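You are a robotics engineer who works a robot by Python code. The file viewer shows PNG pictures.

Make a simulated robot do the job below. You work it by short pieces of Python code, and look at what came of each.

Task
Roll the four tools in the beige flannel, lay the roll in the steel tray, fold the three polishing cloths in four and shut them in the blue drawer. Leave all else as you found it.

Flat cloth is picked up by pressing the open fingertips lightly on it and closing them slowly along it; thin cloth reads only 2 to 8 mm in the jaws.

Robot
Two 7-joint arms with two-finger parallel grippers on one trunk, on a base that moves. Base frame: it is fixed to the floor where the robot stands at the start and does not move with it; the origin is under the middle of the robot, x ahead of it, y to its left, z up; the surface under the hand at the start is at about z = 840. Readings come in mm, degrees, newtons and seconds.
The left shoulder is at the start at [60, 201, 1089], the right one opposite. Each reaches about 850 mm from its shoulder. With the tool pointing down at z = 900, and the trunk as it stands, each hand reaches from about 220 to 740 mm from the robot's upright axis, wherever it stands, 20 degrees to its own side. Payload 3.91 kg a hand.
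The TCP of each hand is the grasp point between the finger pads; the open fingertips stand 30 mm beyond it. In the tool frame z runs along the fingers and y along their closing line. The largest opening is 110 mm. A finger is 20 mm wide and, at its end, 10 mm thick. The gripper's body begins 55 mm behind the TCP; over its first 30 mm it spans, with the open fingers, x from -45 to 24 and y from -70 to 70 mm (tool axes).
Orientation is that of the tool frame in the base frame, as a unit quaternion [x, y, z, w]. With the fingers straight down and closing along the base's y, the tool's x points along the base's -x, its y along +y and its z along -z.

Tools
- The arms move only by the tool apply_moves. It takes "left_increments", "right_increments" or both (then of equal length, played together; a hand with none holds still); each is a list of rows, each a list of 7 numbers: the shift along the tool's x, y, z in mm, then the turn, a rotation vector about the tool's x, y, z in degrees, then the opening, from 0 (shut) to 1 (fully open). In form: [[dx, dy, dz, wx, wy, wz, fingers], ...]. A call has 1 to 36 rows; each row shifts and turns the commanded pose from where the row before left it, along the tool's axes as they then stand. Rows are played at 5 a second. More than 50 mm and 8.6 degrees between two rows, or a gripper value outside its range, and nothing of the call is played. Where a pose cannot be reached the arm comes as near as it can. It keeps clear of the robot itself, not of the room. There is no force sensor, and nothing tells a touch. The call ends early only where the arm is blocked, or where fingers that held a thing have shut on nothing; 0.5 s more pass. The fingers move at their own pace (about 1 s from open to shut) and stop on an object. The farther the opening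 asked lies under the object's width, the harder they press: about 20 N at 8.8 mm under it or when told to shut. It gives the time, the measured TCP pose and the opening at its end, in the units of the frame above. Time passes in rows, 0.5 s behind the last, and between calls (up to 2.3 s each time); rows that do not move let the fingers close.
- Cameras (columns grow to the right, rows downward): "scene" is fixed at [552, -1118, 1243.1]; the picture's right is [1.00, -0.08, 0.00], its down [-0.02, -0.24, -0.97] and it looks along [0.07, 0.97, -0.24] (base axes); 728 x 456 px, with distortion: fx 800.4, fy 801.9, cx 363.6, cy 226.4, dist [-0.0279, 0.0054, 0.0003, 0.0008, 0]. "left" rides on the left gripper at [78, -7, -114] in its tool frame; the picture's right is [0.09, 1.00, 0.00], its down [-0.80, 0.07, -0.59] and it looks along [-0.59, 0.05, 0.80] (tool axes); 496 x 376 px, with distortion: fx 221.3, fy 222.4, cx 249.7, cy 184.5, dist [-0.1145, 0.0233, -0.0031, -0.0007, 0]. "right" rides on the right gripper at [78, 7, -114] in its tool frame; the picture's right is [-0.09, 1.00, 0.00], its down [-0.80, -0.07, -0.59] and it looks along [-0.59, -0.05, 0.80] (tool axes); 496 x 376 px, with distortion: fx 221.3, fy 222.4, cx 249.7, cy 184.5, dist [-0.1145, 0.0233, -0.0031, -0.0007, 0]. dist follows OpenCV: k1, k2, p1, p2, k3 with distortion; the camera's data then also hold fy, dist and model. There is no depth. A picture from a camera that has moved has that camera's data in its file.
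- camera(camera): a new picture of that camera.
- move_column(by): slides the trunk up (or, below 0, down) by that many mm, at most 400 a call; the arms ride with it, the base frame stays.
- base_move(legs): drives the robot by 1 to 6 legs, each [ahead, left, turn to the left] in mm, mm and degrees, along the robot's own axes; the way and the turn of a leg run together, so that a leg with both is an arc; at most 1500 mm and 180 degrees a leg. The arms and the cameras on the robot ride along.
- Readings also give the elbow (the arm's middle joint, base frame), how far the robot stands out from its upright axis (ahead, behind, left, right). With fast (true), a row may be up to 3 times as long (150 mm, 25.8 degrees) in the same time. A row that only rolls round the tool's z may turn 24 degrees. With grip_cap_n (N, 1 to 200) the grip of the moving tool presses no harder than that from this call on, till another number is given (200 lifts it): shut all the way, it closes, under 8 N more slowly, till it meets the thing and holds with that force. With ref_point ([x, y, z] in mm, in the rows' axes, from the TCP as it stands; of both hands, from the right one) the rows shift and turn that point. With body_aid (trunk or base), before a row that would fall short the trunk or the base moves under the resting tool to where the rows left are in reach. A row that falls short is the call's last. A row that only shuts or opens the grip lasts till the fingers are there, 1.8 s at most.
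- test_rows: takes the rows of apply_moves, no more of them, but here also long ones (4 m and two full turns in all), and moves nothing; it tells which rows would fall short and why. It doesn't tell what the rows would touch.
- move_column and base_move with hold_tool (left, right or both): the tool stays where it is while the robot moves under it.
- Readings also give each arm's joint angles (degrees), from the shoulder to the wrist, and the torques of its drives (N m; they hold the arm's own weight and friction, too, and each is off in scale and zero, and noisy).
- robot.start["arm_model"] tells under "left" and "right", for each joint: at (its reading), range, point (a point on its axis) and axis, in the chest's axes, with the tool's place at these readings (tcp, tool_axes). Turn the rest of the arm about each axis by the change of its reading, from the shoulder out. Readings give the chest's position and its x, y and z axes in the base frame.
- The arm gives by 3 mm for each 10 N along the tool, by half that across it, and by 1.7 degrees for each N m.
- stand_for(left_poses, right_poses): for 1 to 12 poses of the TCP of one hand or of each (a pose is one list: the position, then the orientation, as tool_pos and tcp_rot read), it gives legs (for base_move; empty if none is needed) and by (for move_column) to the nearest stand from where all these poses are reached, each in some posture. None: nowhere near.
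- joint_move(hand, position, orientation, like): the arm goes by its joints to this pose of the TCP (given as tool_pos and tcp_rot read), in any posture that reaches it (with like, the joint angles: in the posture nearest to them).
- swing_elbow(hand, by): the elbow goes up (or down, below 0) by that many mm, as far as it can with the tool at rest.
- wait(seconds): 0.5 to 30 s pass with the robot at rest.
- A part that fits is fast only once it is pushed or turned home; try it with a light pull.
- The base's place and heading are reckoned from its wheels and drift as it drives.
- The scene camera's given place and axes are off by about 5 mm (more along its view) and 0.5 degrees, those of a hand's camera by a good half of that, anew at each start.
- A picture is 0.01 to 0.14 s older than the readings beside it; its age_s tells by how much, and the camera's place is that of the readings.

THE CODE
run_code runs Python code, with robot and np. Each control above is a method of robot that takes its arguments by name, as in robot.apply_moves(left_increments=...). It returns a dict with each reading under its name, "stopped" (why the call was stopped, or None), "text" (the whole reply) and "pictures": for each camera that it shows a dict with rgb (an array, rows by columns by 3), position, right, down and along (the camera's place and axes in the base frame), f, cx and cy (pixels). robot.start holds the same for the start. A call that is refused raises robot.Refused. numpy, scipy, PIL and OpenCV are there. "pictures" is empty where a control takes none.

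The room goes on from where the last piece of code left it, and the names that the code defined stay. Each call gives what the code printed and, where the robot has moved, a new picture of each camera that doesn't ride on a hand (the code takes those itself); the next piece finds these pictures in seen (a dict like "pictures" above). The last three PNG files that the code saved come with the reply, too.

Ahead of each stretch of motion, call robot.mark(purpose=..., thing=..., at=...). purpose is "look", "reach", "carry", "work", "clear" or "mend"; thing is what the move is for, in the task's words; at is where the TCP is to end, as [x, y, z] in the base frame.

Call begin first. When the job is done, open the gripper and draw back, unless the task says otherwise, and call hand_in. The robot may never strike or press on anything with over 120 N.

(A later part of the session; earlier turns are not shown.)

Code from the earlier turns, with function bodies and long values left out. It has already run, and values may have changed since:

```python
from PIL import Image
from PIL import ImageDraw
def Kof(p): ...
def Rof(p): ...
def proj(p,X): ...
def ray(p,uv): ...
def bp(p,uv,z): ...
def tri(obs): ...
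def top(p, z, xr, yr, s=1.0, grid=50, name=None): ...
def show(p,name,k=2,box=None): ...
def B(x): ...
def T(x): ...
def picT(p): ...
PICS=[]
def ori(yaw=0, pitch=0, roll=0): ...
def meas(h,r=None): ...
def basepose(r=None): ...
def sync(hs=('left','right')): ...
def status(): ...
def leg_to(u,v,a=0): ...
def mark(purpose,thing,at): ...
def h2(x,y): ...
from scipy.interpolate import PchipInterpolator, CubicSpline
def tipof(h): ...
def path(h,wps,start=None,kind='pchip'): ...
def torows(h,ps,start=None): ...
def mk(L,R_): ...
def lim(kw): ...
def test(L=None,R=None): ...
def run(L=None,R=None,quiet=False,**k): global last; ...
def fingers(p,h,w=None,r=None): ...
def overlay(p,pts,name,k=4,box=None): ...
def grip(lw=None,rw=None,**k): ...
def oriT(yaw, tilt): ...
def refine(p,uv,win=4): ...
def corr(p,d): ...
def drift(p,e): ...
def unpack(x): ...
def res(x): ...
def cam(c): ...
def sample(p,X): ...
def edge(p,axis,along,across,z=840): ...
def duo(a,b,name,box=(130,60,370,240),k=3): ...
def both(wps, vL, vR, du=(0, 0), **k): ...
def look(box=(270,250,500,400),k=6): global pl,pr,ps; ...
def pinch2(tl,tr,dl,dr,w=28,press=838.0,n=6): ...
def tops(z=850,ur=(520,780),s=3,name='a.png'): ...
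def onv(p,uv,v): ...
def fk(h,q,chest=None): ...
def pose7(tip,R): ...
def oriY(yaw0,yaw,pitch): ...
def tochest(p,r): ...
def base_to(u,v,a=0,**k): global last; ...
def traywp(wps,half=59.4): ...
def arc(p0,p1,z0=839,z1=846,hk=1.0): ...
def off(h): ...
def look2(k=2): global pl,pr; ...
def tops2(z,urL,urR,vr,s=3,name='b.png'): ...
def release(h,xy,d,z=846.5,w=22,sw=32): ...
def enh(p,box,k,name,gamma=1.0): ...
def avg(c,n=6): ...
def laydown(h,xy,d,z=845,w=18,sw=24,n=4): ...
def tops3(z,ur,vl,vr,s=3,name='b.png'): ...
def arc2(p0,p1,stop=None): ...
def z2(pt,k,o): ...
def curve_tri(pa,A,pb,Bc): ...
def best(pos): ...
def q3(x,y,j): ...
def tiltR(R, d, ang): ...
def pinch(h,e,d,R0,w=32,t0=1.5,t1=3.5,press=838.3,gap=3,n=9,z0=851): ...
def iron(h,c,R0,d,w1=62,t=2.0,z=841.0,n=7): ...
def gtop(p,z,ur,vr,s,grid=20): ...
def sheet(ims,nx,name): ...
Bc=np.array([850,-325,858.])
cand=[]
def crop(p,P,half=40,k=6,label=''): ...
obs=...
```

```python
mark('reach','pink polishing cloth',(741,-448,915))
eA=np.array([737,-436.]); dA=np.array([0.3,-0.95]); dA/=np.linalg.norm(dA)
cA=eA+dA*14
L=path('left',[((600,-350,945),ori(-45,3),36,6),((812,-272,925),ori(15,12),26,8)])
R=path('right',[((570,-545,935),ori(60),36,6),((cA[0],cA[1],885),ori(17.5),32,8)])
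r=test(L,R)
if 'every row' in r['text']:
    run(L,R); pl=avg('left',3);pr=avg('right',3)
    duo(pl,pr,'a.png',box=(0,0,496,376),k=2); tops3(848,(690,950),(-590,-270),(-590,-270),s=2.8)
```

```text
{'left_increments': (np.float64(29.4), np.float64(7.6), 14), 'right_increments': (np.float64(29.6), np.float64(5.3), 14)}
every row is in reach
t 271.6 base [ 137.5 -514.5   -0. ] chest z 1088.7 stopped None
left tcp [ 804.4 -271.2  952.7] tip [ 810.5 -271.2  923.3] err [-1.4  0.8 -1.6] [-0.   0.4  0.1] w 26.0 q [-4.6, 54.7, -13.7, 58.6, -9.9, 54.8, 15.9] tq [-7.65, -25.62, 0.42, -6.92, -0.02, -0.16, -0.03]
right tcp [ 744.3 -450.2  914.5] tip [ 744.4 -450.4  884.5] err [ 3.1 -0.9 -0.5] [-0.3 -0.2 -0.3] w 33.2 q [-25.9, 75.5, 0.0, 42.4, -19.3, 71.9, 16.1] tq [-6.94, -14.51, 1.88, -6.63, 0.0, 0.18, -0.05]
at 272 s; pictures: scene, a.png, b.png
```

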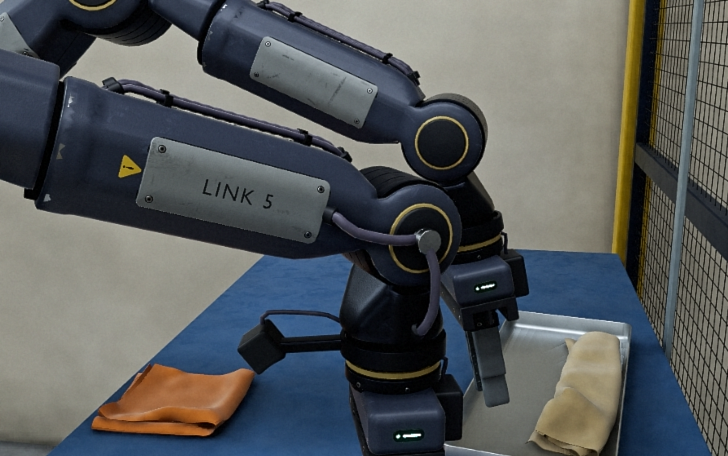

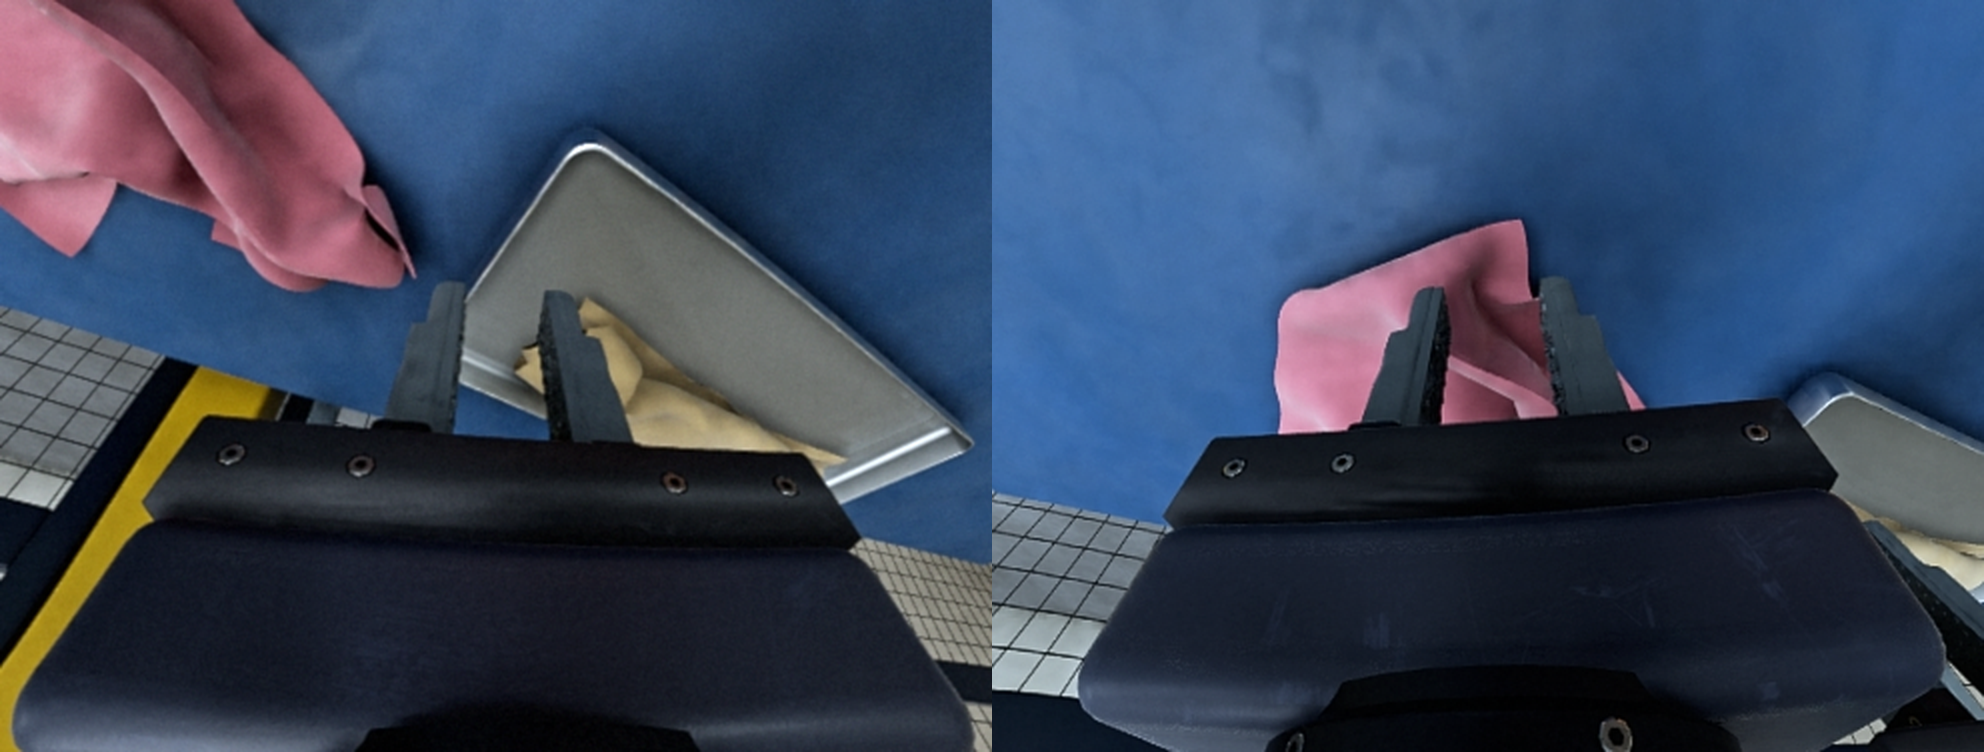

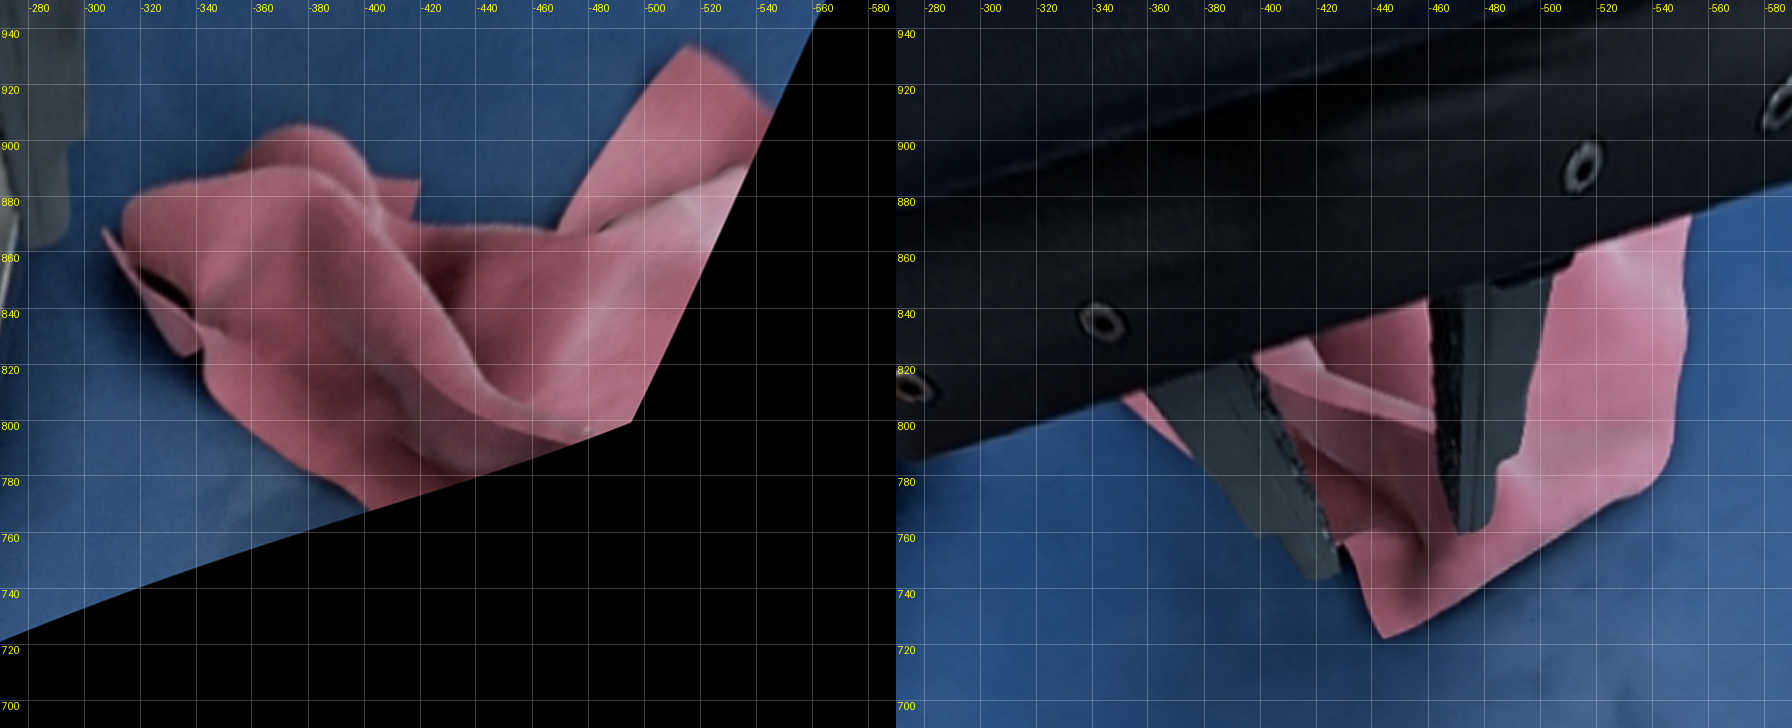

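```python
pl=avg('left',8);pr=avg('right',8)
enh(pl,(150,70,230,160),10,'a.png',0.8)
enh(pr,(210,95,300,185),10,'b.png',0.8)
sheet([crop(PICS[i],(738,-442,848),half=36,k=7,label=str(i)) for i in (112,114,82,85,104,56)],3,'c.png')
```

```text
at 272 s; pictures: a.png, b.png, c.png
```

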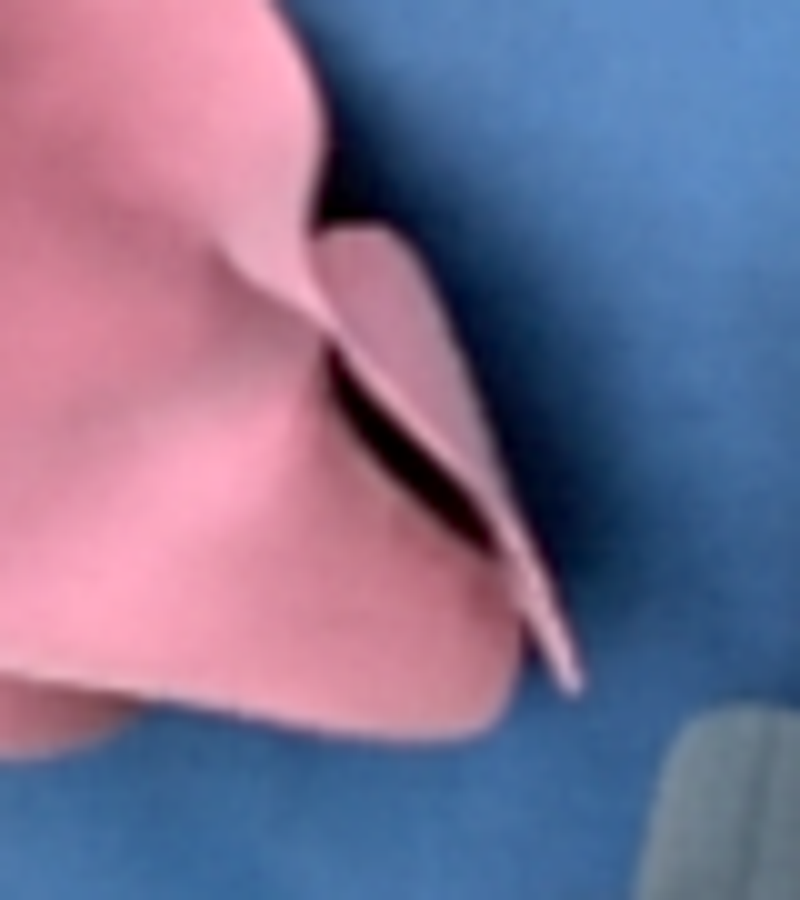

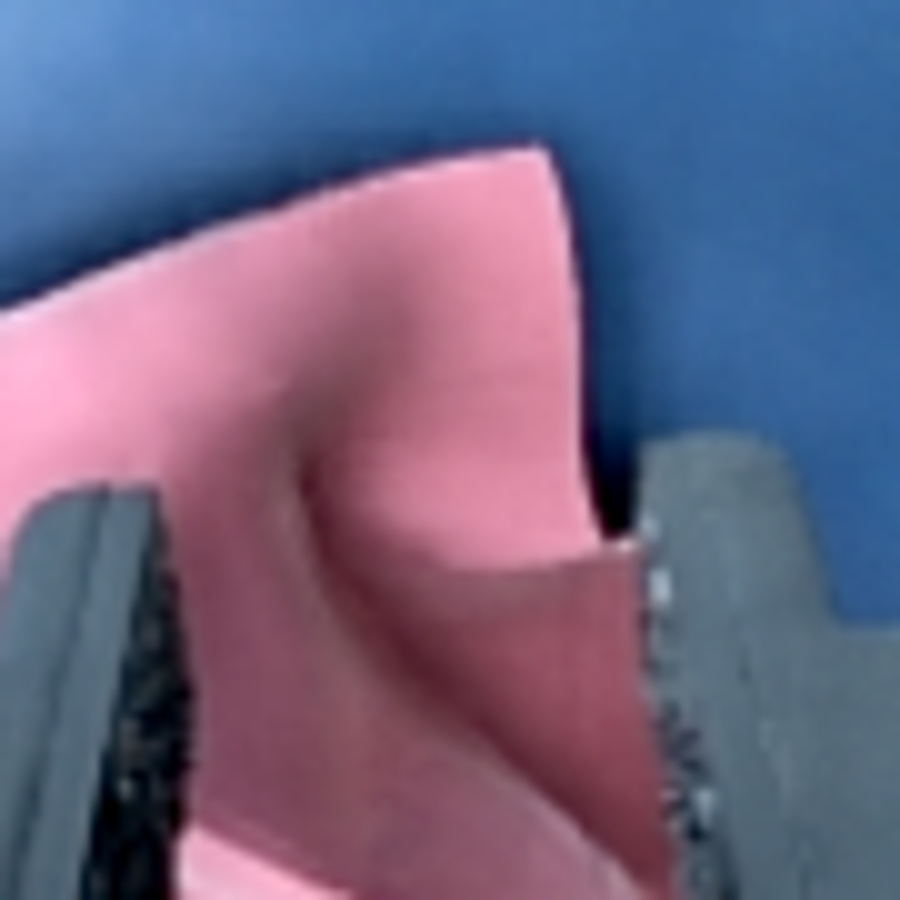

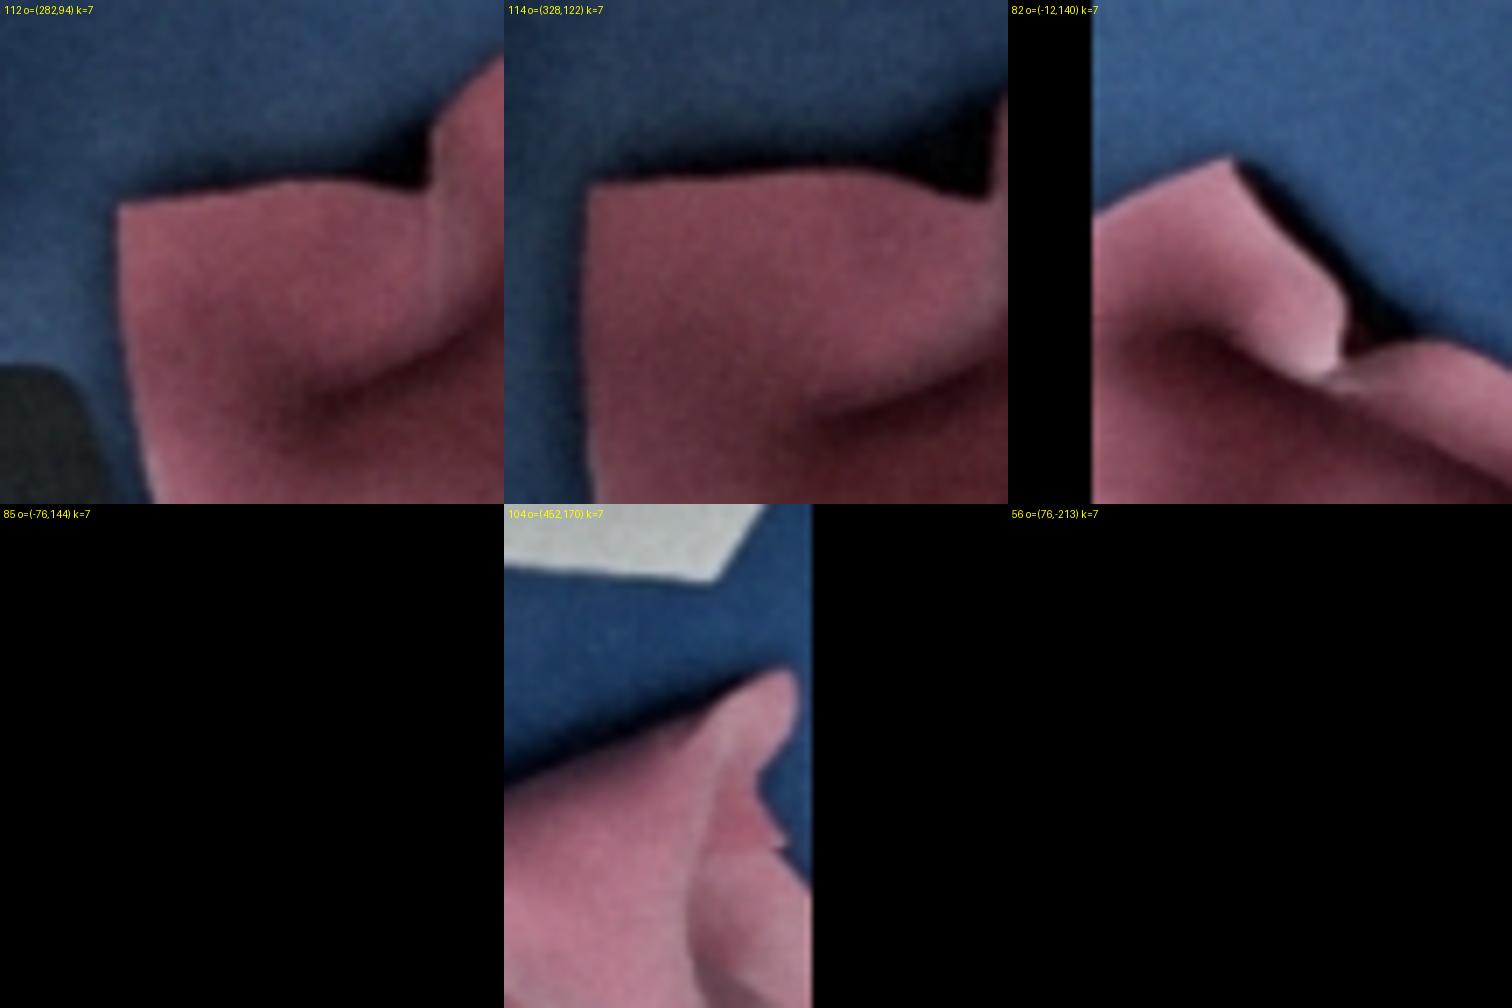

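```python
print('A',tri([(pr,(210+54.5,95+14.7)),(PICS[112],(282+119/7,94+206/7)),(PICS[114],(328+(587-504)/7,122+187/7)),(PICS[82],(-12+(1230-1008)/7,140+157/7))]))
print('pleat',tri([(pr,(210+60.3,95+54.3)),(PICS[112],(282+428/7,94+190/7)),(PICS[82],(-12+(1337-1008)/7,140+365/7))]))
print('B',tri([(pl,(150+57.5,70+69.3))]+obs[:3]))
# upper edge where it meets the body, and lower knee
print('neck',tri([(pl,(150+32.5,70+32)),(PICS[89],(-4+303/6,58+98/6)),(PICS[56],(19+(787-480)/6,27+103/6)),(PICS[96],(421+(1612-1440)/6,230+295/6)),(PICS[64],(221+(1110-960)/6,178+218/6))]))
print('knee',tri([(pl,(150+40,70+23.5)),(PICS[89],(-4+402/6,58+68/6)),(PICS[56],(19+(858-480)/6,27+95/6)),(PICS[96],(421+(1545-1440)/6,230+230/6)),(PICS[64],(221+(1100-960)/6,178+150/6))]))
print('bend',tri([(pl,(150+49,70+49)),(PICS[89],(-4+297/6,58+270/6)),(PICS[56],(19+(773-480)/6,27+262/6)),(PICS[64],(221+(1222-960)/6,178+217/6))]))
```

```text
A (array([ 722.5, -442.2,  843.1]), [array([ 0.9, -1.2]), array([0.2, 1. ]), array([1. , 0.8]), array([ 0.6, -0.2])])
pleat (array([ 752.5, -429.7,  855.3]), [array([ 1.2, -0.3]), array([0.2, 2.1]), array([ 0.7, -0.3])])
B (array([ 859.7, -308.8,  859.2]), [array([-2.9, -1.3]), array([0.9, 1.2]), array([0.5, 1.6]), array([ 0.4, -0.3])])
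neck (array([ 826.7, -338.5,  863.3]), [array([-2.9,  0.5]), array([-0.6,  3.4]), array([-0.7,  4. ]), array([-3.4, -0.7]), array([-0.4, -0.3])])
knee (array([ 826.6, -339.1,  842.9]), [array([-4.9, -1.2]), array([1.2, 2.3]), array([1.1, 2.6]), array([-0.1, -0.5]), array([ 0.2, -0. ])])
bend (array([ 844.5, -319.6,  856. ]), [array([-1.1,  2. ]), array([1.7, 0.4]), array([0.6, 1.6]), array([-1.4, -0.5])])
at 272 s; pictures: none, as the robot has not moved
```

```python
mark('reach','pink polishing cloth',(741,-449,871))
eA=np.array([735.0,-437.]); dA=np.array([0.37,-0.93]); dA/=np.linalg.norm(dA)
RA=ori(21.5)
Pfull=pinch('right',eA,dA,RA,w=31,gap=4)
R=Pfull[:6]
L=path('left',[((835,-300,895),ori(20,14),24,6)])
r=test(L,R)
if 'every row' in r['text']:
    run(L,R); pl2=avg('left',6);pr=avg('right',3)
    enh(pl2,(170,80,290,200),8,'a.png',0.8); enh(pr,(190,90,310,210),8,'b.png',0.8)
```

```text
{'left_increments': (np.float64(7.8), np.float64(0.9), 6), 'right_increments': (np.float64(13.8), np.float64(1.4), 6)}
every row is in reach
t 273.4 base [ 137.5 -514.5   -0. ] chest z 1088.7 stopped None
left tcp [ 825.9 -298.9  921.8] tip [ 833.1 -299.1  892.7] err [-1.8  1.1 -2.3] [-0.4  0.  -0. ] w 23.0 q [-5.9, 60.6, -14.5, 55.1, -8.6, 50.8, 22.6] tq [-7.9, -28.01, 0.49, -6.53, -0.01, -0.43, -0.09]
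right tcp [ 740.2 -447.9  871.2] tip [ 740.6 -448.7  841.2] err [ 3.9 -0.8  2.4] [-0.3 -0.2 -0.4] w 30.0 q [-25.7, 79.2, -0.7, 43.6, -20.8, 67.6, 13.8] tq [-5.63, -12.33, 1.15, -3.76, -0.05, 0.18, 0.0]
at 273 s; pictures: scene, a.png, b.png
```

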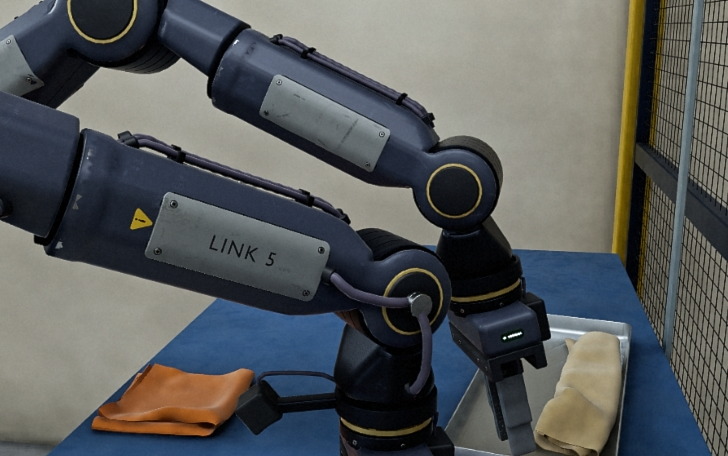

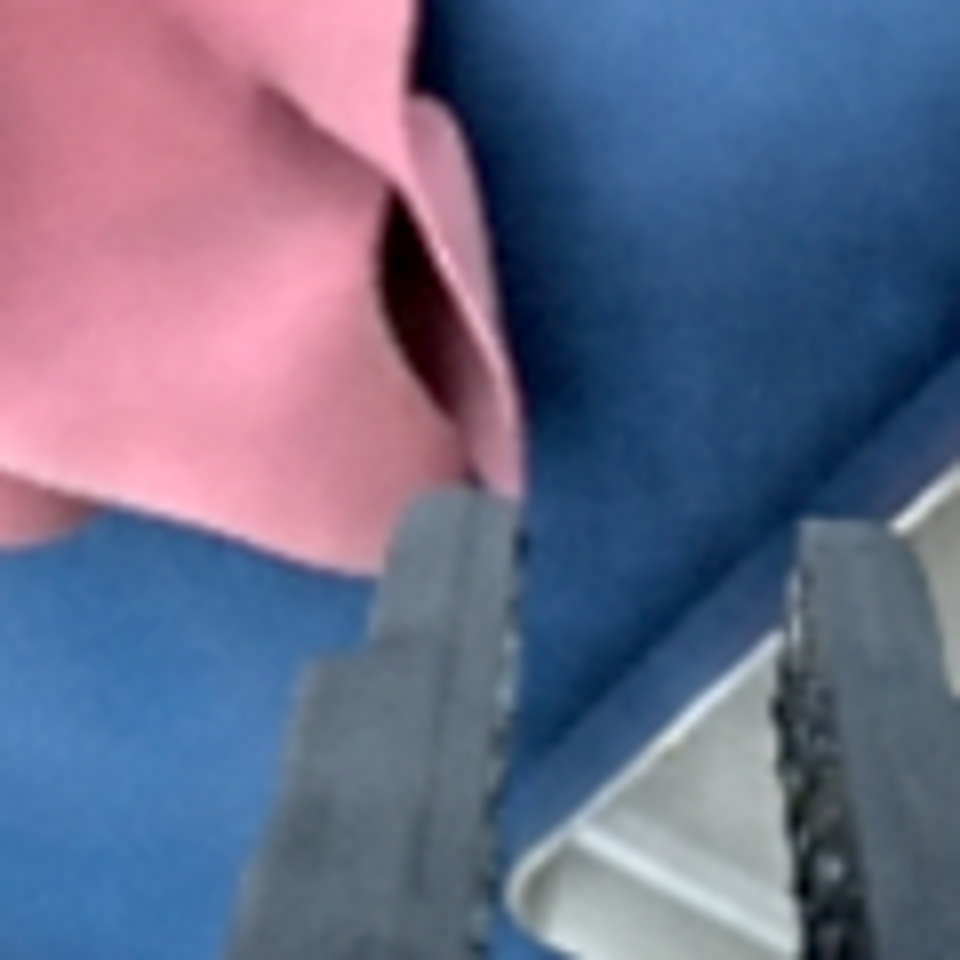

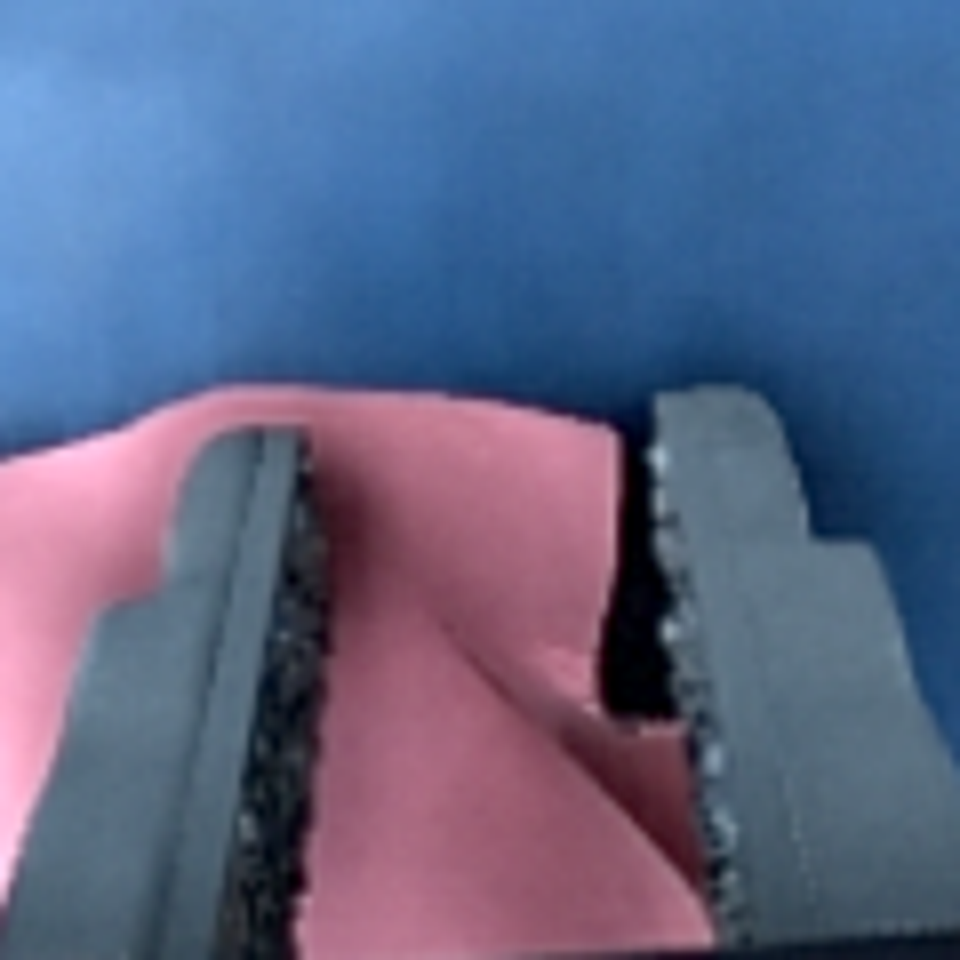

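```python
for nm,p,uv,z in [('tip',pl,(207.5,139.3),859),('bend',pl,(199,119),856),('neck',pl,(182.5,102),863),('bend2',pl2,(170+505/8,80+385/8),856),('neck2',pl2,(170+403/8,80+178/8),863),('mid2',pl2,(170+455/8,80+290/8),859),('w2',pl2,(170+520/8,80+480/8),857),('lobe',pl2,(170+380/8,80+290/8),856),('lobe',pl2,(170+450/8,80+415/8),852)]:
    print(nm,bp(p,uv,z).round(1))
print(tri([(pl,(182.5,102)),(pl2,(170+403/8,80+178/8))]))
print(off('left'))
```

```text
tip [[ 860.3 -305.6  859. ]]
bend [[ 841.9 -319.   856. ]]
neck [[ 825.3 -336.   863. ]]
bend2 [[ 844.9 -314.7  856. ]]
neck2 [[ 823.1 -332.4  863. ]]
mid2 [[ 834.6 -323.7  859. ]]
w2 [[ 854.9 -308.7  857. ]]
lobe [[ 840.3 -330.4  856. ]]
lobe [[ 854.4 -318.2  852. ]]
(array([ 813.2, -332.4,  880.9]), [array([ 0.2, -1.1]), array([-0.4,  1.3])])
[ 1.8 -1.1]
at 273 s; pictures: none, as the robot has not moved
```

```python
mark('reach','pink polishing cloth',(840,-312,873))
R=Pfull[6:]
nB=np.array([-0.616,0.788]); wB=np.array([845,-315.5]); cB=wB+nB*4.5
RB=ori(38,6); oB=np.array([2.0,-1.1])
L=path('left',[((*(cB+oB),875),RB,18,4),((*(cB+oB),858),RB,18,3),((*(cB+oB),845.3),RB,18,3),(None,None,None,len(R)-10)])
r=test(L,R)
if 'every row' in r['text']:
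    run(L,R); pl=avg('left',6);pr=avg('right',3)
    enh(pl,(190,80,310,200),8,'a.png',0.8); enh(pr,(190,90,310,210),8,'b.png',0.8)
```

```text
{'left_increments': (np.float64(8.1), np.float64(4.9), 12), 'right_increments': (np.float64(1.5), np.float64(0.2), 12)}
every row is in reach
t 275.9 base [ 137.5 -514.5   -0. ] chest z 1088.7 stopped None
left tcp [ 839.9 -312.5  873.1] tip [ 843.  -312.6  843.3] err [-1.2  0.6 -2. ] [-0.4  0.2  0.3] w 17.0 q [-4.3, 74.2, -16.8, 35.9, -4.0, 64.6, 39.4] tq [-8.5, -29.81, -0.03, -6.51, 0.0, -0.08, -0.08]
right tcp [ 745.  -460.8  871.8] tip [ 745.8 -462.6  841.9] err [ 3.7 -1.2  2.5] [-0.3 -0.3 -0.2] w 4.0 q [-25.6, 78.6, -1.9, 44.4, -21.9, 67.3, 13.7] tq [-5.73, -12.2, 1.06, -4.01, -0.17, 0.23, 0.02]
at 276 s; pictures: scene, a.png, b.png
```

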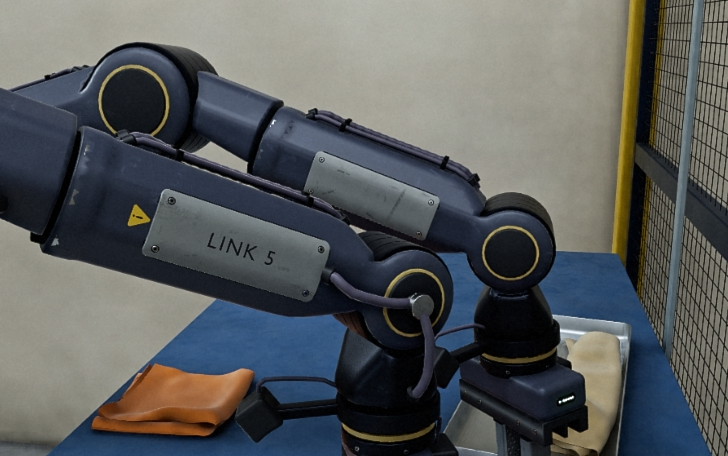

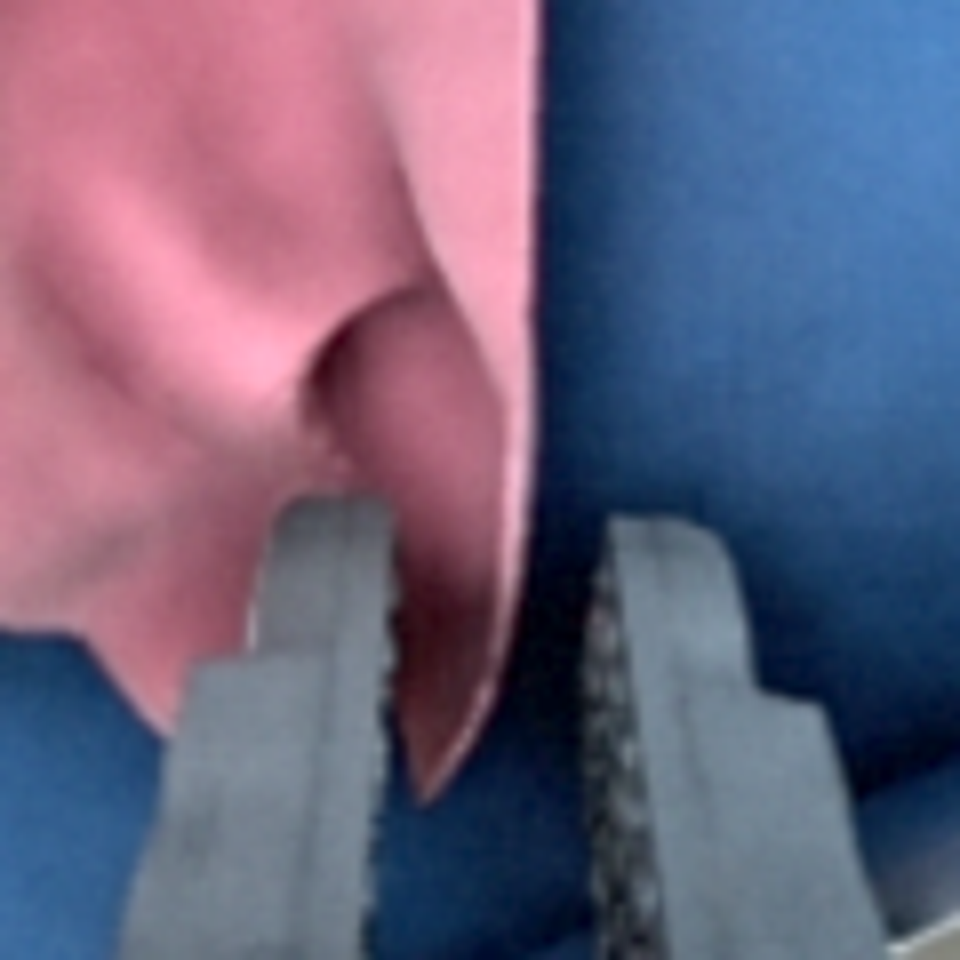

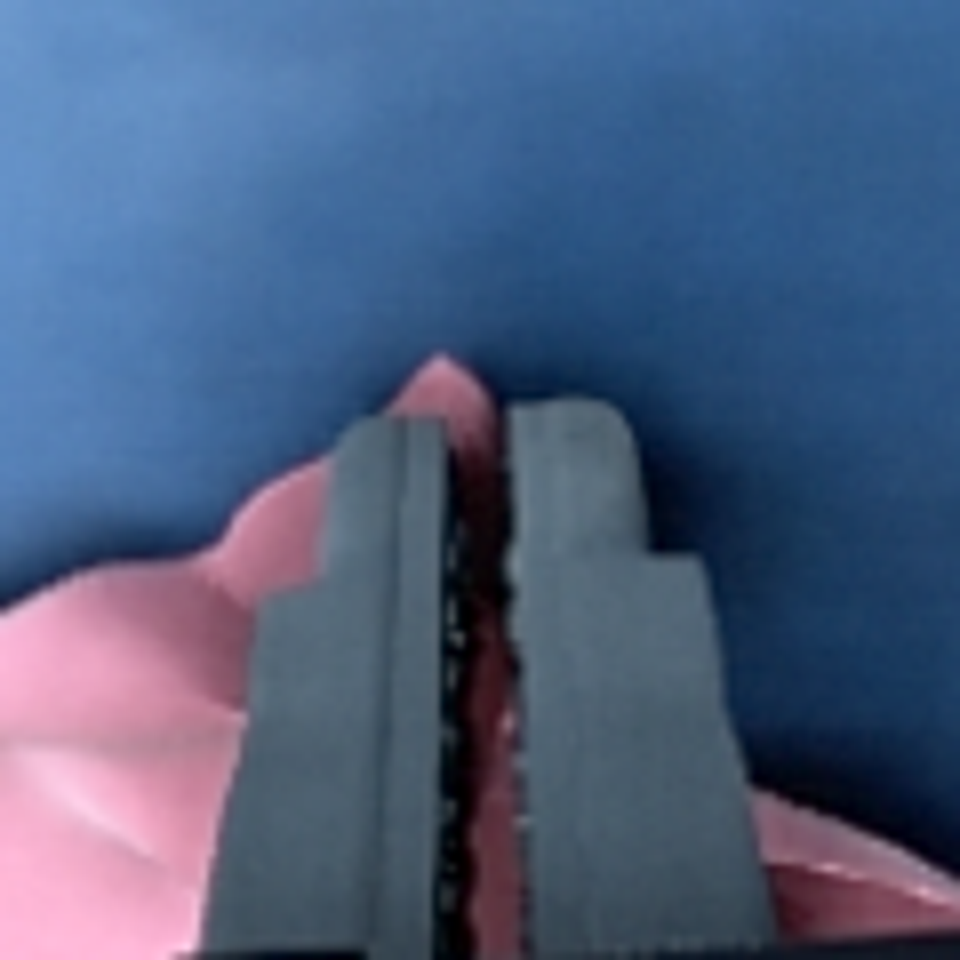

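```python
mark('carry','pink polishing cloth',(835,-305,920))
t=tipof('left'); tr=tipof('right')
L=path('left',[((*(t[:2]-nB*7.5),t[2]-.5),None,0,4),(None,None,0,3)],kind='lin')
R=path('right',[(None,None,0,7)])
L+=path('left',[((848,-316,856),None,0,2),((838,-304,892),ori(38,10),0,4)],start=L[-1])
R+=path('right',[((tr[0],tr[1],852),None,0,2),((728,-470,890),ori(28),0,4)],start=R[-1])
r=test(L,R)
if 'every row' in r['text']:
    run(L,R); pl=avg('left',3);pr=avg('right',3)
    duo(pl,pr,'a.png',box=(0,0,496,376),k=2); duo(pl,pr,'b.png',box=(180,80,320,200),k=7)
```

```text
{'left_increments': (np.float64(12.0), np.float64(1.0), 13), 'right_increments': (np.float64(12.9), np.float64(1.8), 13)}
every row is in reach
t 279.0 base [ 137.5 -514.5   -0. ] chest z 1089.2 stopped None
left tcp [ 831.2 -303.8  919.8] tip [ 836.2 -303.8  890.2] err [-1.6  0.2 -1.7] [-0.1  0.4  0.2] w 1.8 q [-6.6, 64.9, -17.4, 47.0, -4.7, 59.1, 39.1] tq [-7.17, -28.26, -0.71, -7.86, -0.33, -0.35, -0.03]
right tcp [ 731.5 -470.4  919.2] tip [ 731.6 -470.6  889.2] err [ 3.5 -0.4 -0.8] [-0.3 -0.1 -0.2] w 2.0 q [-23.6, 70.5, 3.2, 51.2, -23.1, 68.7, 7.4] tq [-6.33, -14.36, 1.61, -5.56, -0.13, 0.74, -0.02]
at 279 s; pictures: scene, a.png, b.png
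```

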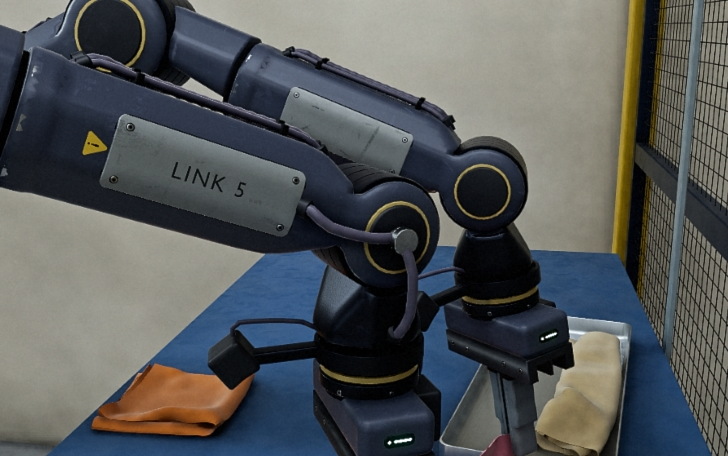

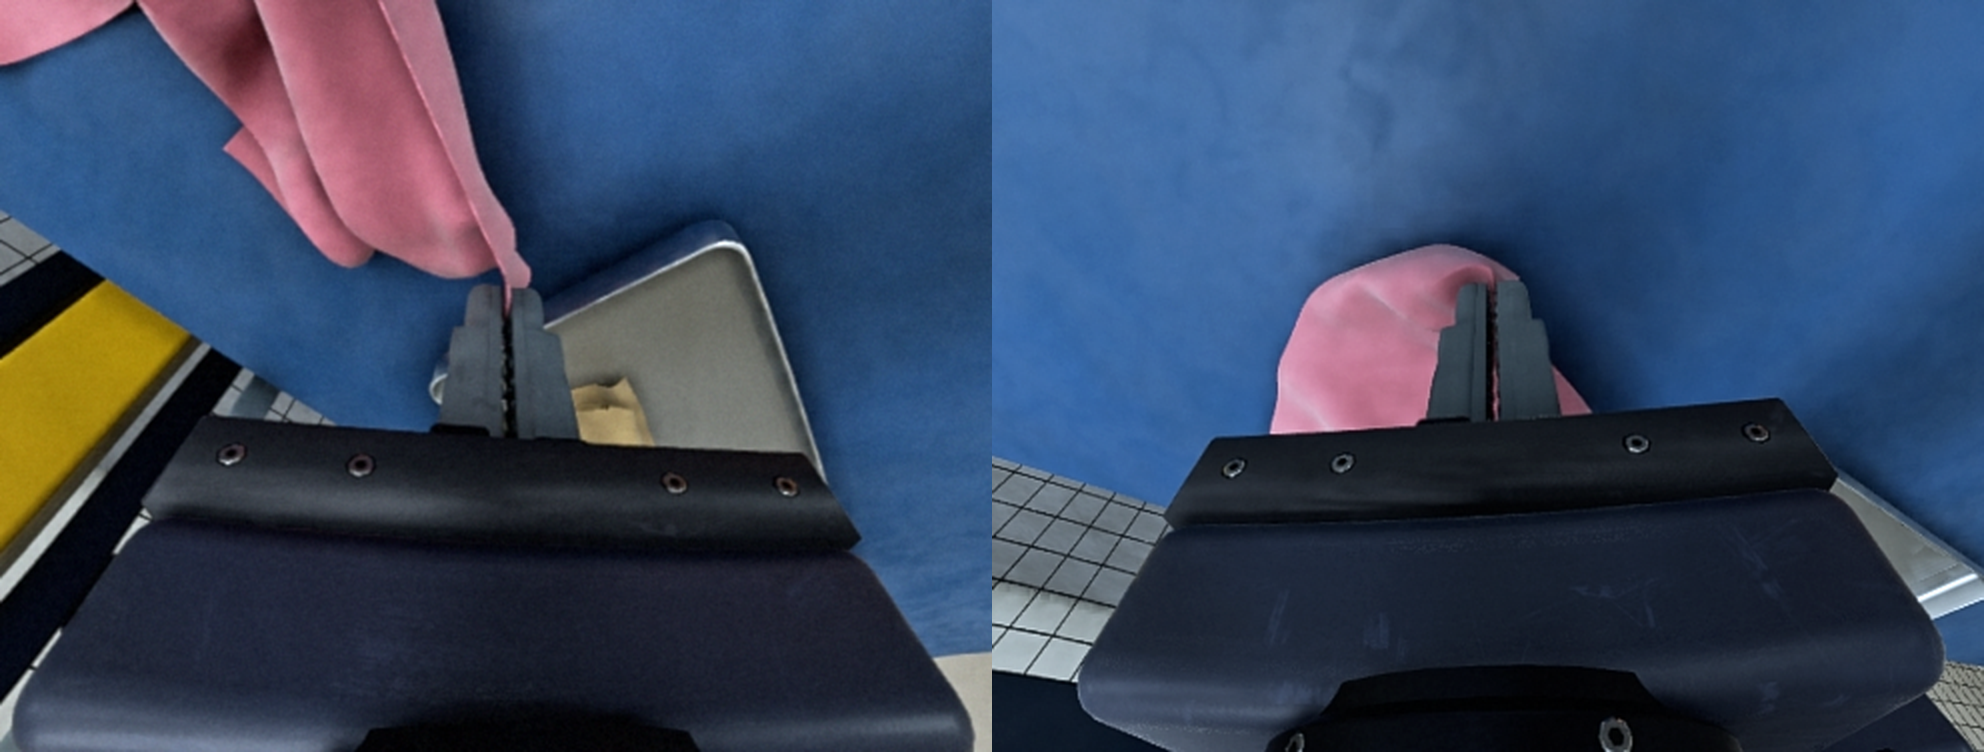

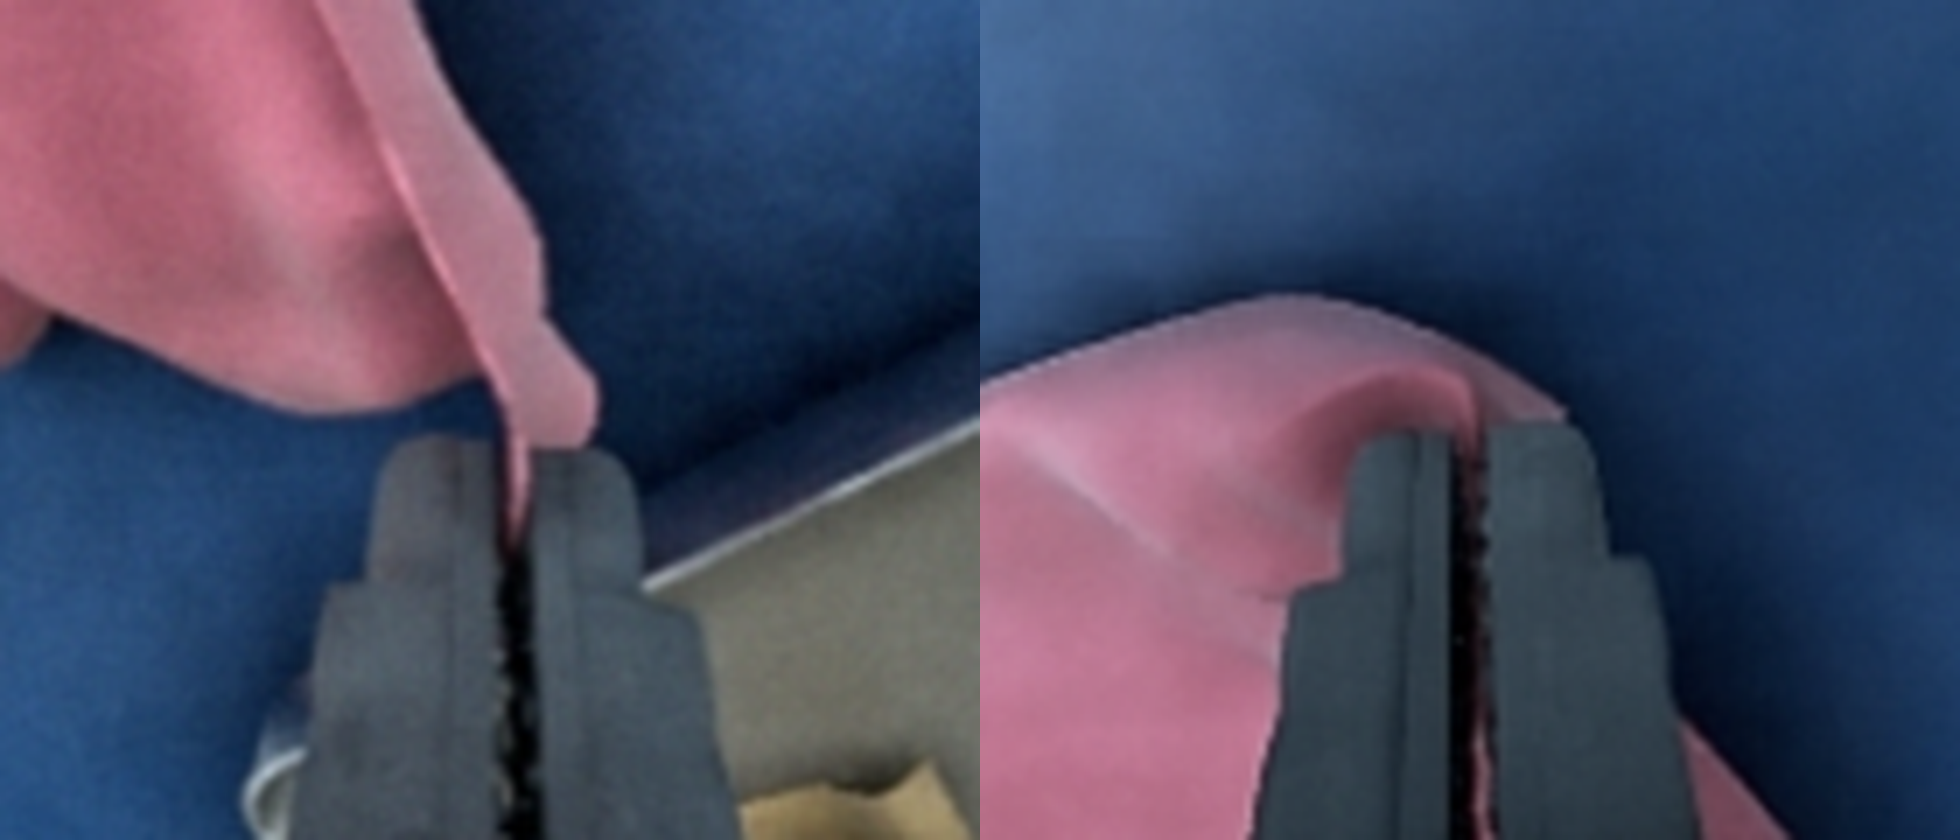

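```python
mark('carry','pink polishing cloth',(650,-470,1210))
def pair(wps):
    # wps: (cu,cv,z,angle of the line right->left from +u,spacing,n)
    l0,r0=tipof('left'),tipof('right'); c0=(l0+r0)/2; d0=(l0-r0)[:2]
    K=np.array([[*c0,np.degrees(np.arctan2(d0[1],d0[0])),np.linalg.norm(d0)]]+[w_[:5] for w_ in wps]); ts=np.cumsum([0]+[w_[5] for w_ in wps])
    Q=PchipInterpolator(ts,K)(np.arange(1,ts[-1]+1)); e=np.stack([np.cos(np.radians(Q[:,3])),np.sin(np.radians(Q[:,3])),0*Q[:,3]],1)*Q[:,4:5]/2
    return Q[:,:3]+e,Q[:,:3]-e,Q
Pl,Pr,Q=pair([(745,-400,1010,55,206,5),(690,-420,1160,45,212,7),(544,-478,1180,4,214,9)])
n=len(Q); f=np.clip((np.arange(1,n+1)-8)/(n-8),0,1)
L=path('left',[(Pl[i],ori(38*(1-f[i])+3*f[i],10*(1-f[i])),0,1) for i in range(n)],kind='lin')
R=path('right',[(Pr[i],ori(28*(1-f[i])+3*f[i],0),0,1) for i in range(n)],kind='lin')
r=test(L,R)
if 'every row' in r['text']:
    run(L,R); pl=avg('left',2);pr=avg('right',2)
    duo(pl,pr,'a.png',box=(0,0,496,376),k=2)
```

```text
{'left_increments': (np.float64(27.7), np.float64(2.8), 21), 'right_increments': (np.float64(28.6), np.float64(1.9), 21)}
every row is in reach
t 283.8 base [ 137.5 -514.5   -0. ] chest z 1089.2 stopped None
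left tcp [ 649.3 -469.  1209.3] tip [ 649.1 -469.1 1179.3] err [-1.5  1.5 -0.7] [-0.2  0.4  0.2] w 1.8 q [-35.2, 37.9, -11.6, 55.1, -10.7, 96.4, 28.5] tq [-4.01, -19.79, 0.29, -7.98, -0.32, -0.99, -0.15]
right tcp [ 442.2 -486.  1210.4] tip [ 442.3 -486.2 1180.4] err [ 4.9 -0.5  0.4] [-0.4 -0.3 -0. ] w 1.8 q [-50.1, 19.3, 5.2, 87.9, -13.6, 89.7, 54.2] tq [-3.1, -4.91, 2.76, -5.58, 1.21, 0.94, -0.05]
at 285 s; pictures: scene, a.png
```

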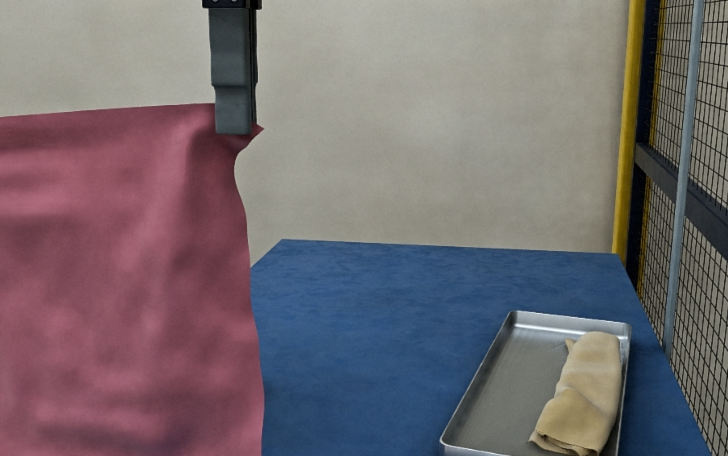

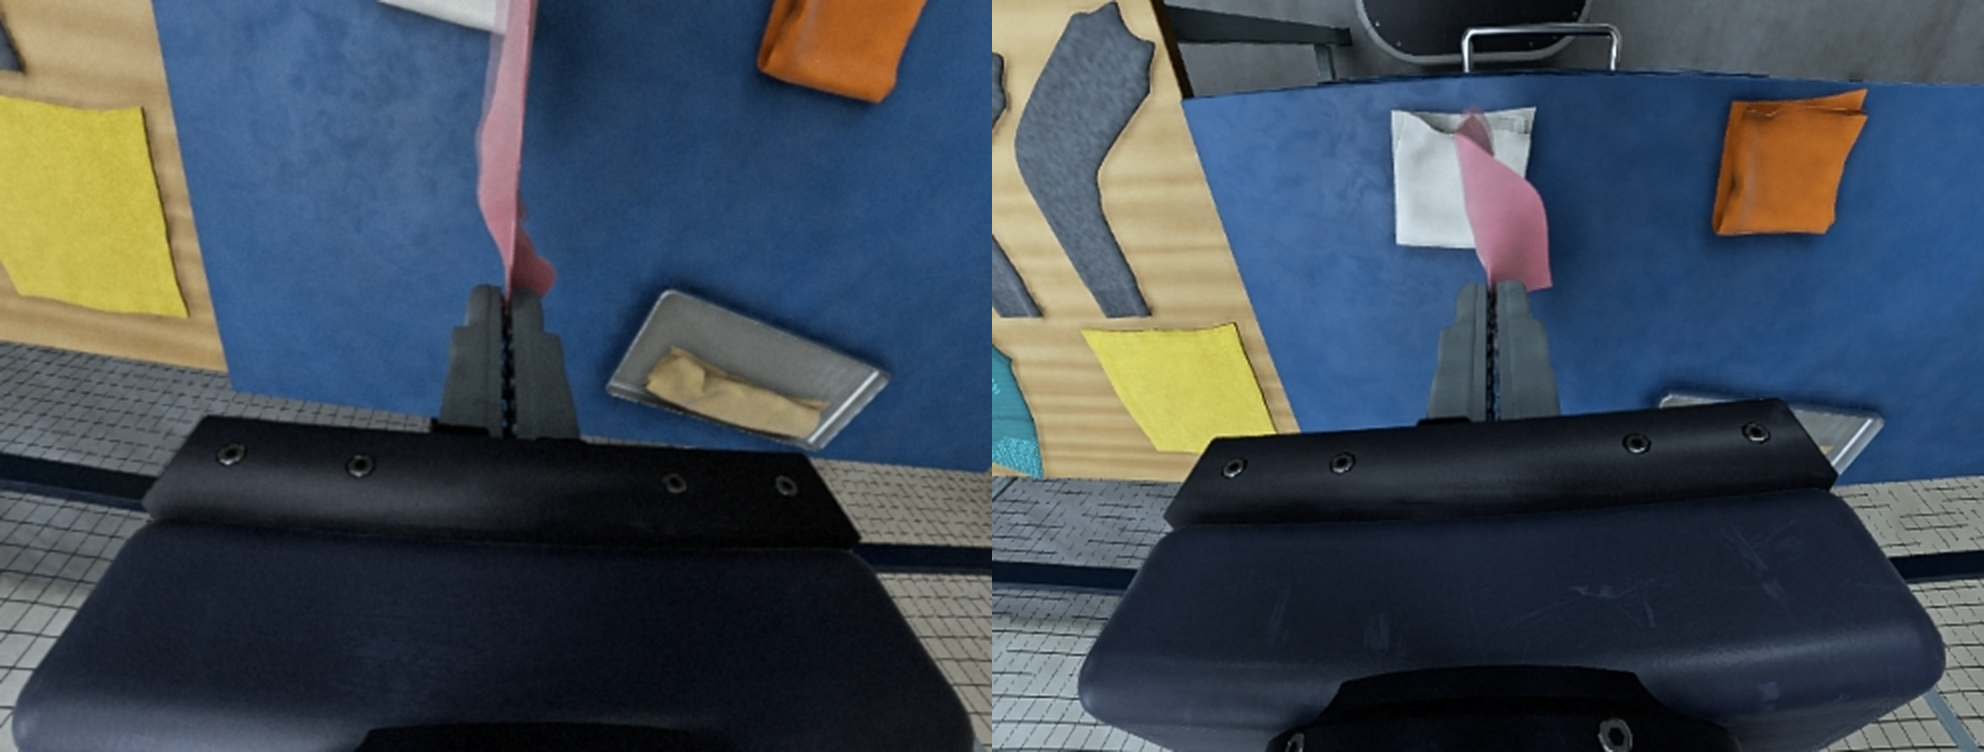

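```python
mark('carry','pink polishing cloth',(668,150,1210))
run(None,path('right',[(tipof('right')+[4,0,0],None,0,1)]),quiet=True)
base_to(155,105,0)
ps=avg('scene',2);pl=avg('left',2);pr=avg('right',2)
show(ps,'b.png',2.5,(100,40,600,456)); duo(pl,pr,'a.png',box=(0,0,496,376),k=2)
```

```text
[17.265247471969964, 619.464040911087, 0.03999999999999915]
t 289.7 base [153.7  94.1  -0.6] chest z 1089.2 stopped None
left tcp [ 668.6  136.6 1209.5] tip [ 668.4  136.4 1179.5] err [-1.   1.9 -0.6] [-0.2  0.3  0.2] w 1.8 q [-35.3, 37.9, -11.6, 55.1, -10.7, 96.4, 28.6] tq [-4.81, -18.75, 0.36, -7.96, -0.24, -0.5, -0.15]
right tcp [ 463.6  123.3 1209.7] tip [ 463.6  123.  1179.7] err [ 3.6  0.  -0.2] [-0.5 -0.1 -0. ] w 1.8 q [-49.8, 19.8, 5.1, 87.5, -13.5, 89.8, 53.8] tq [-2.92, -5.17, 2.43, -6.47, 0.72, 0.61, -0.03]
at 292 s; pictures: scene, b.png, a.png
```

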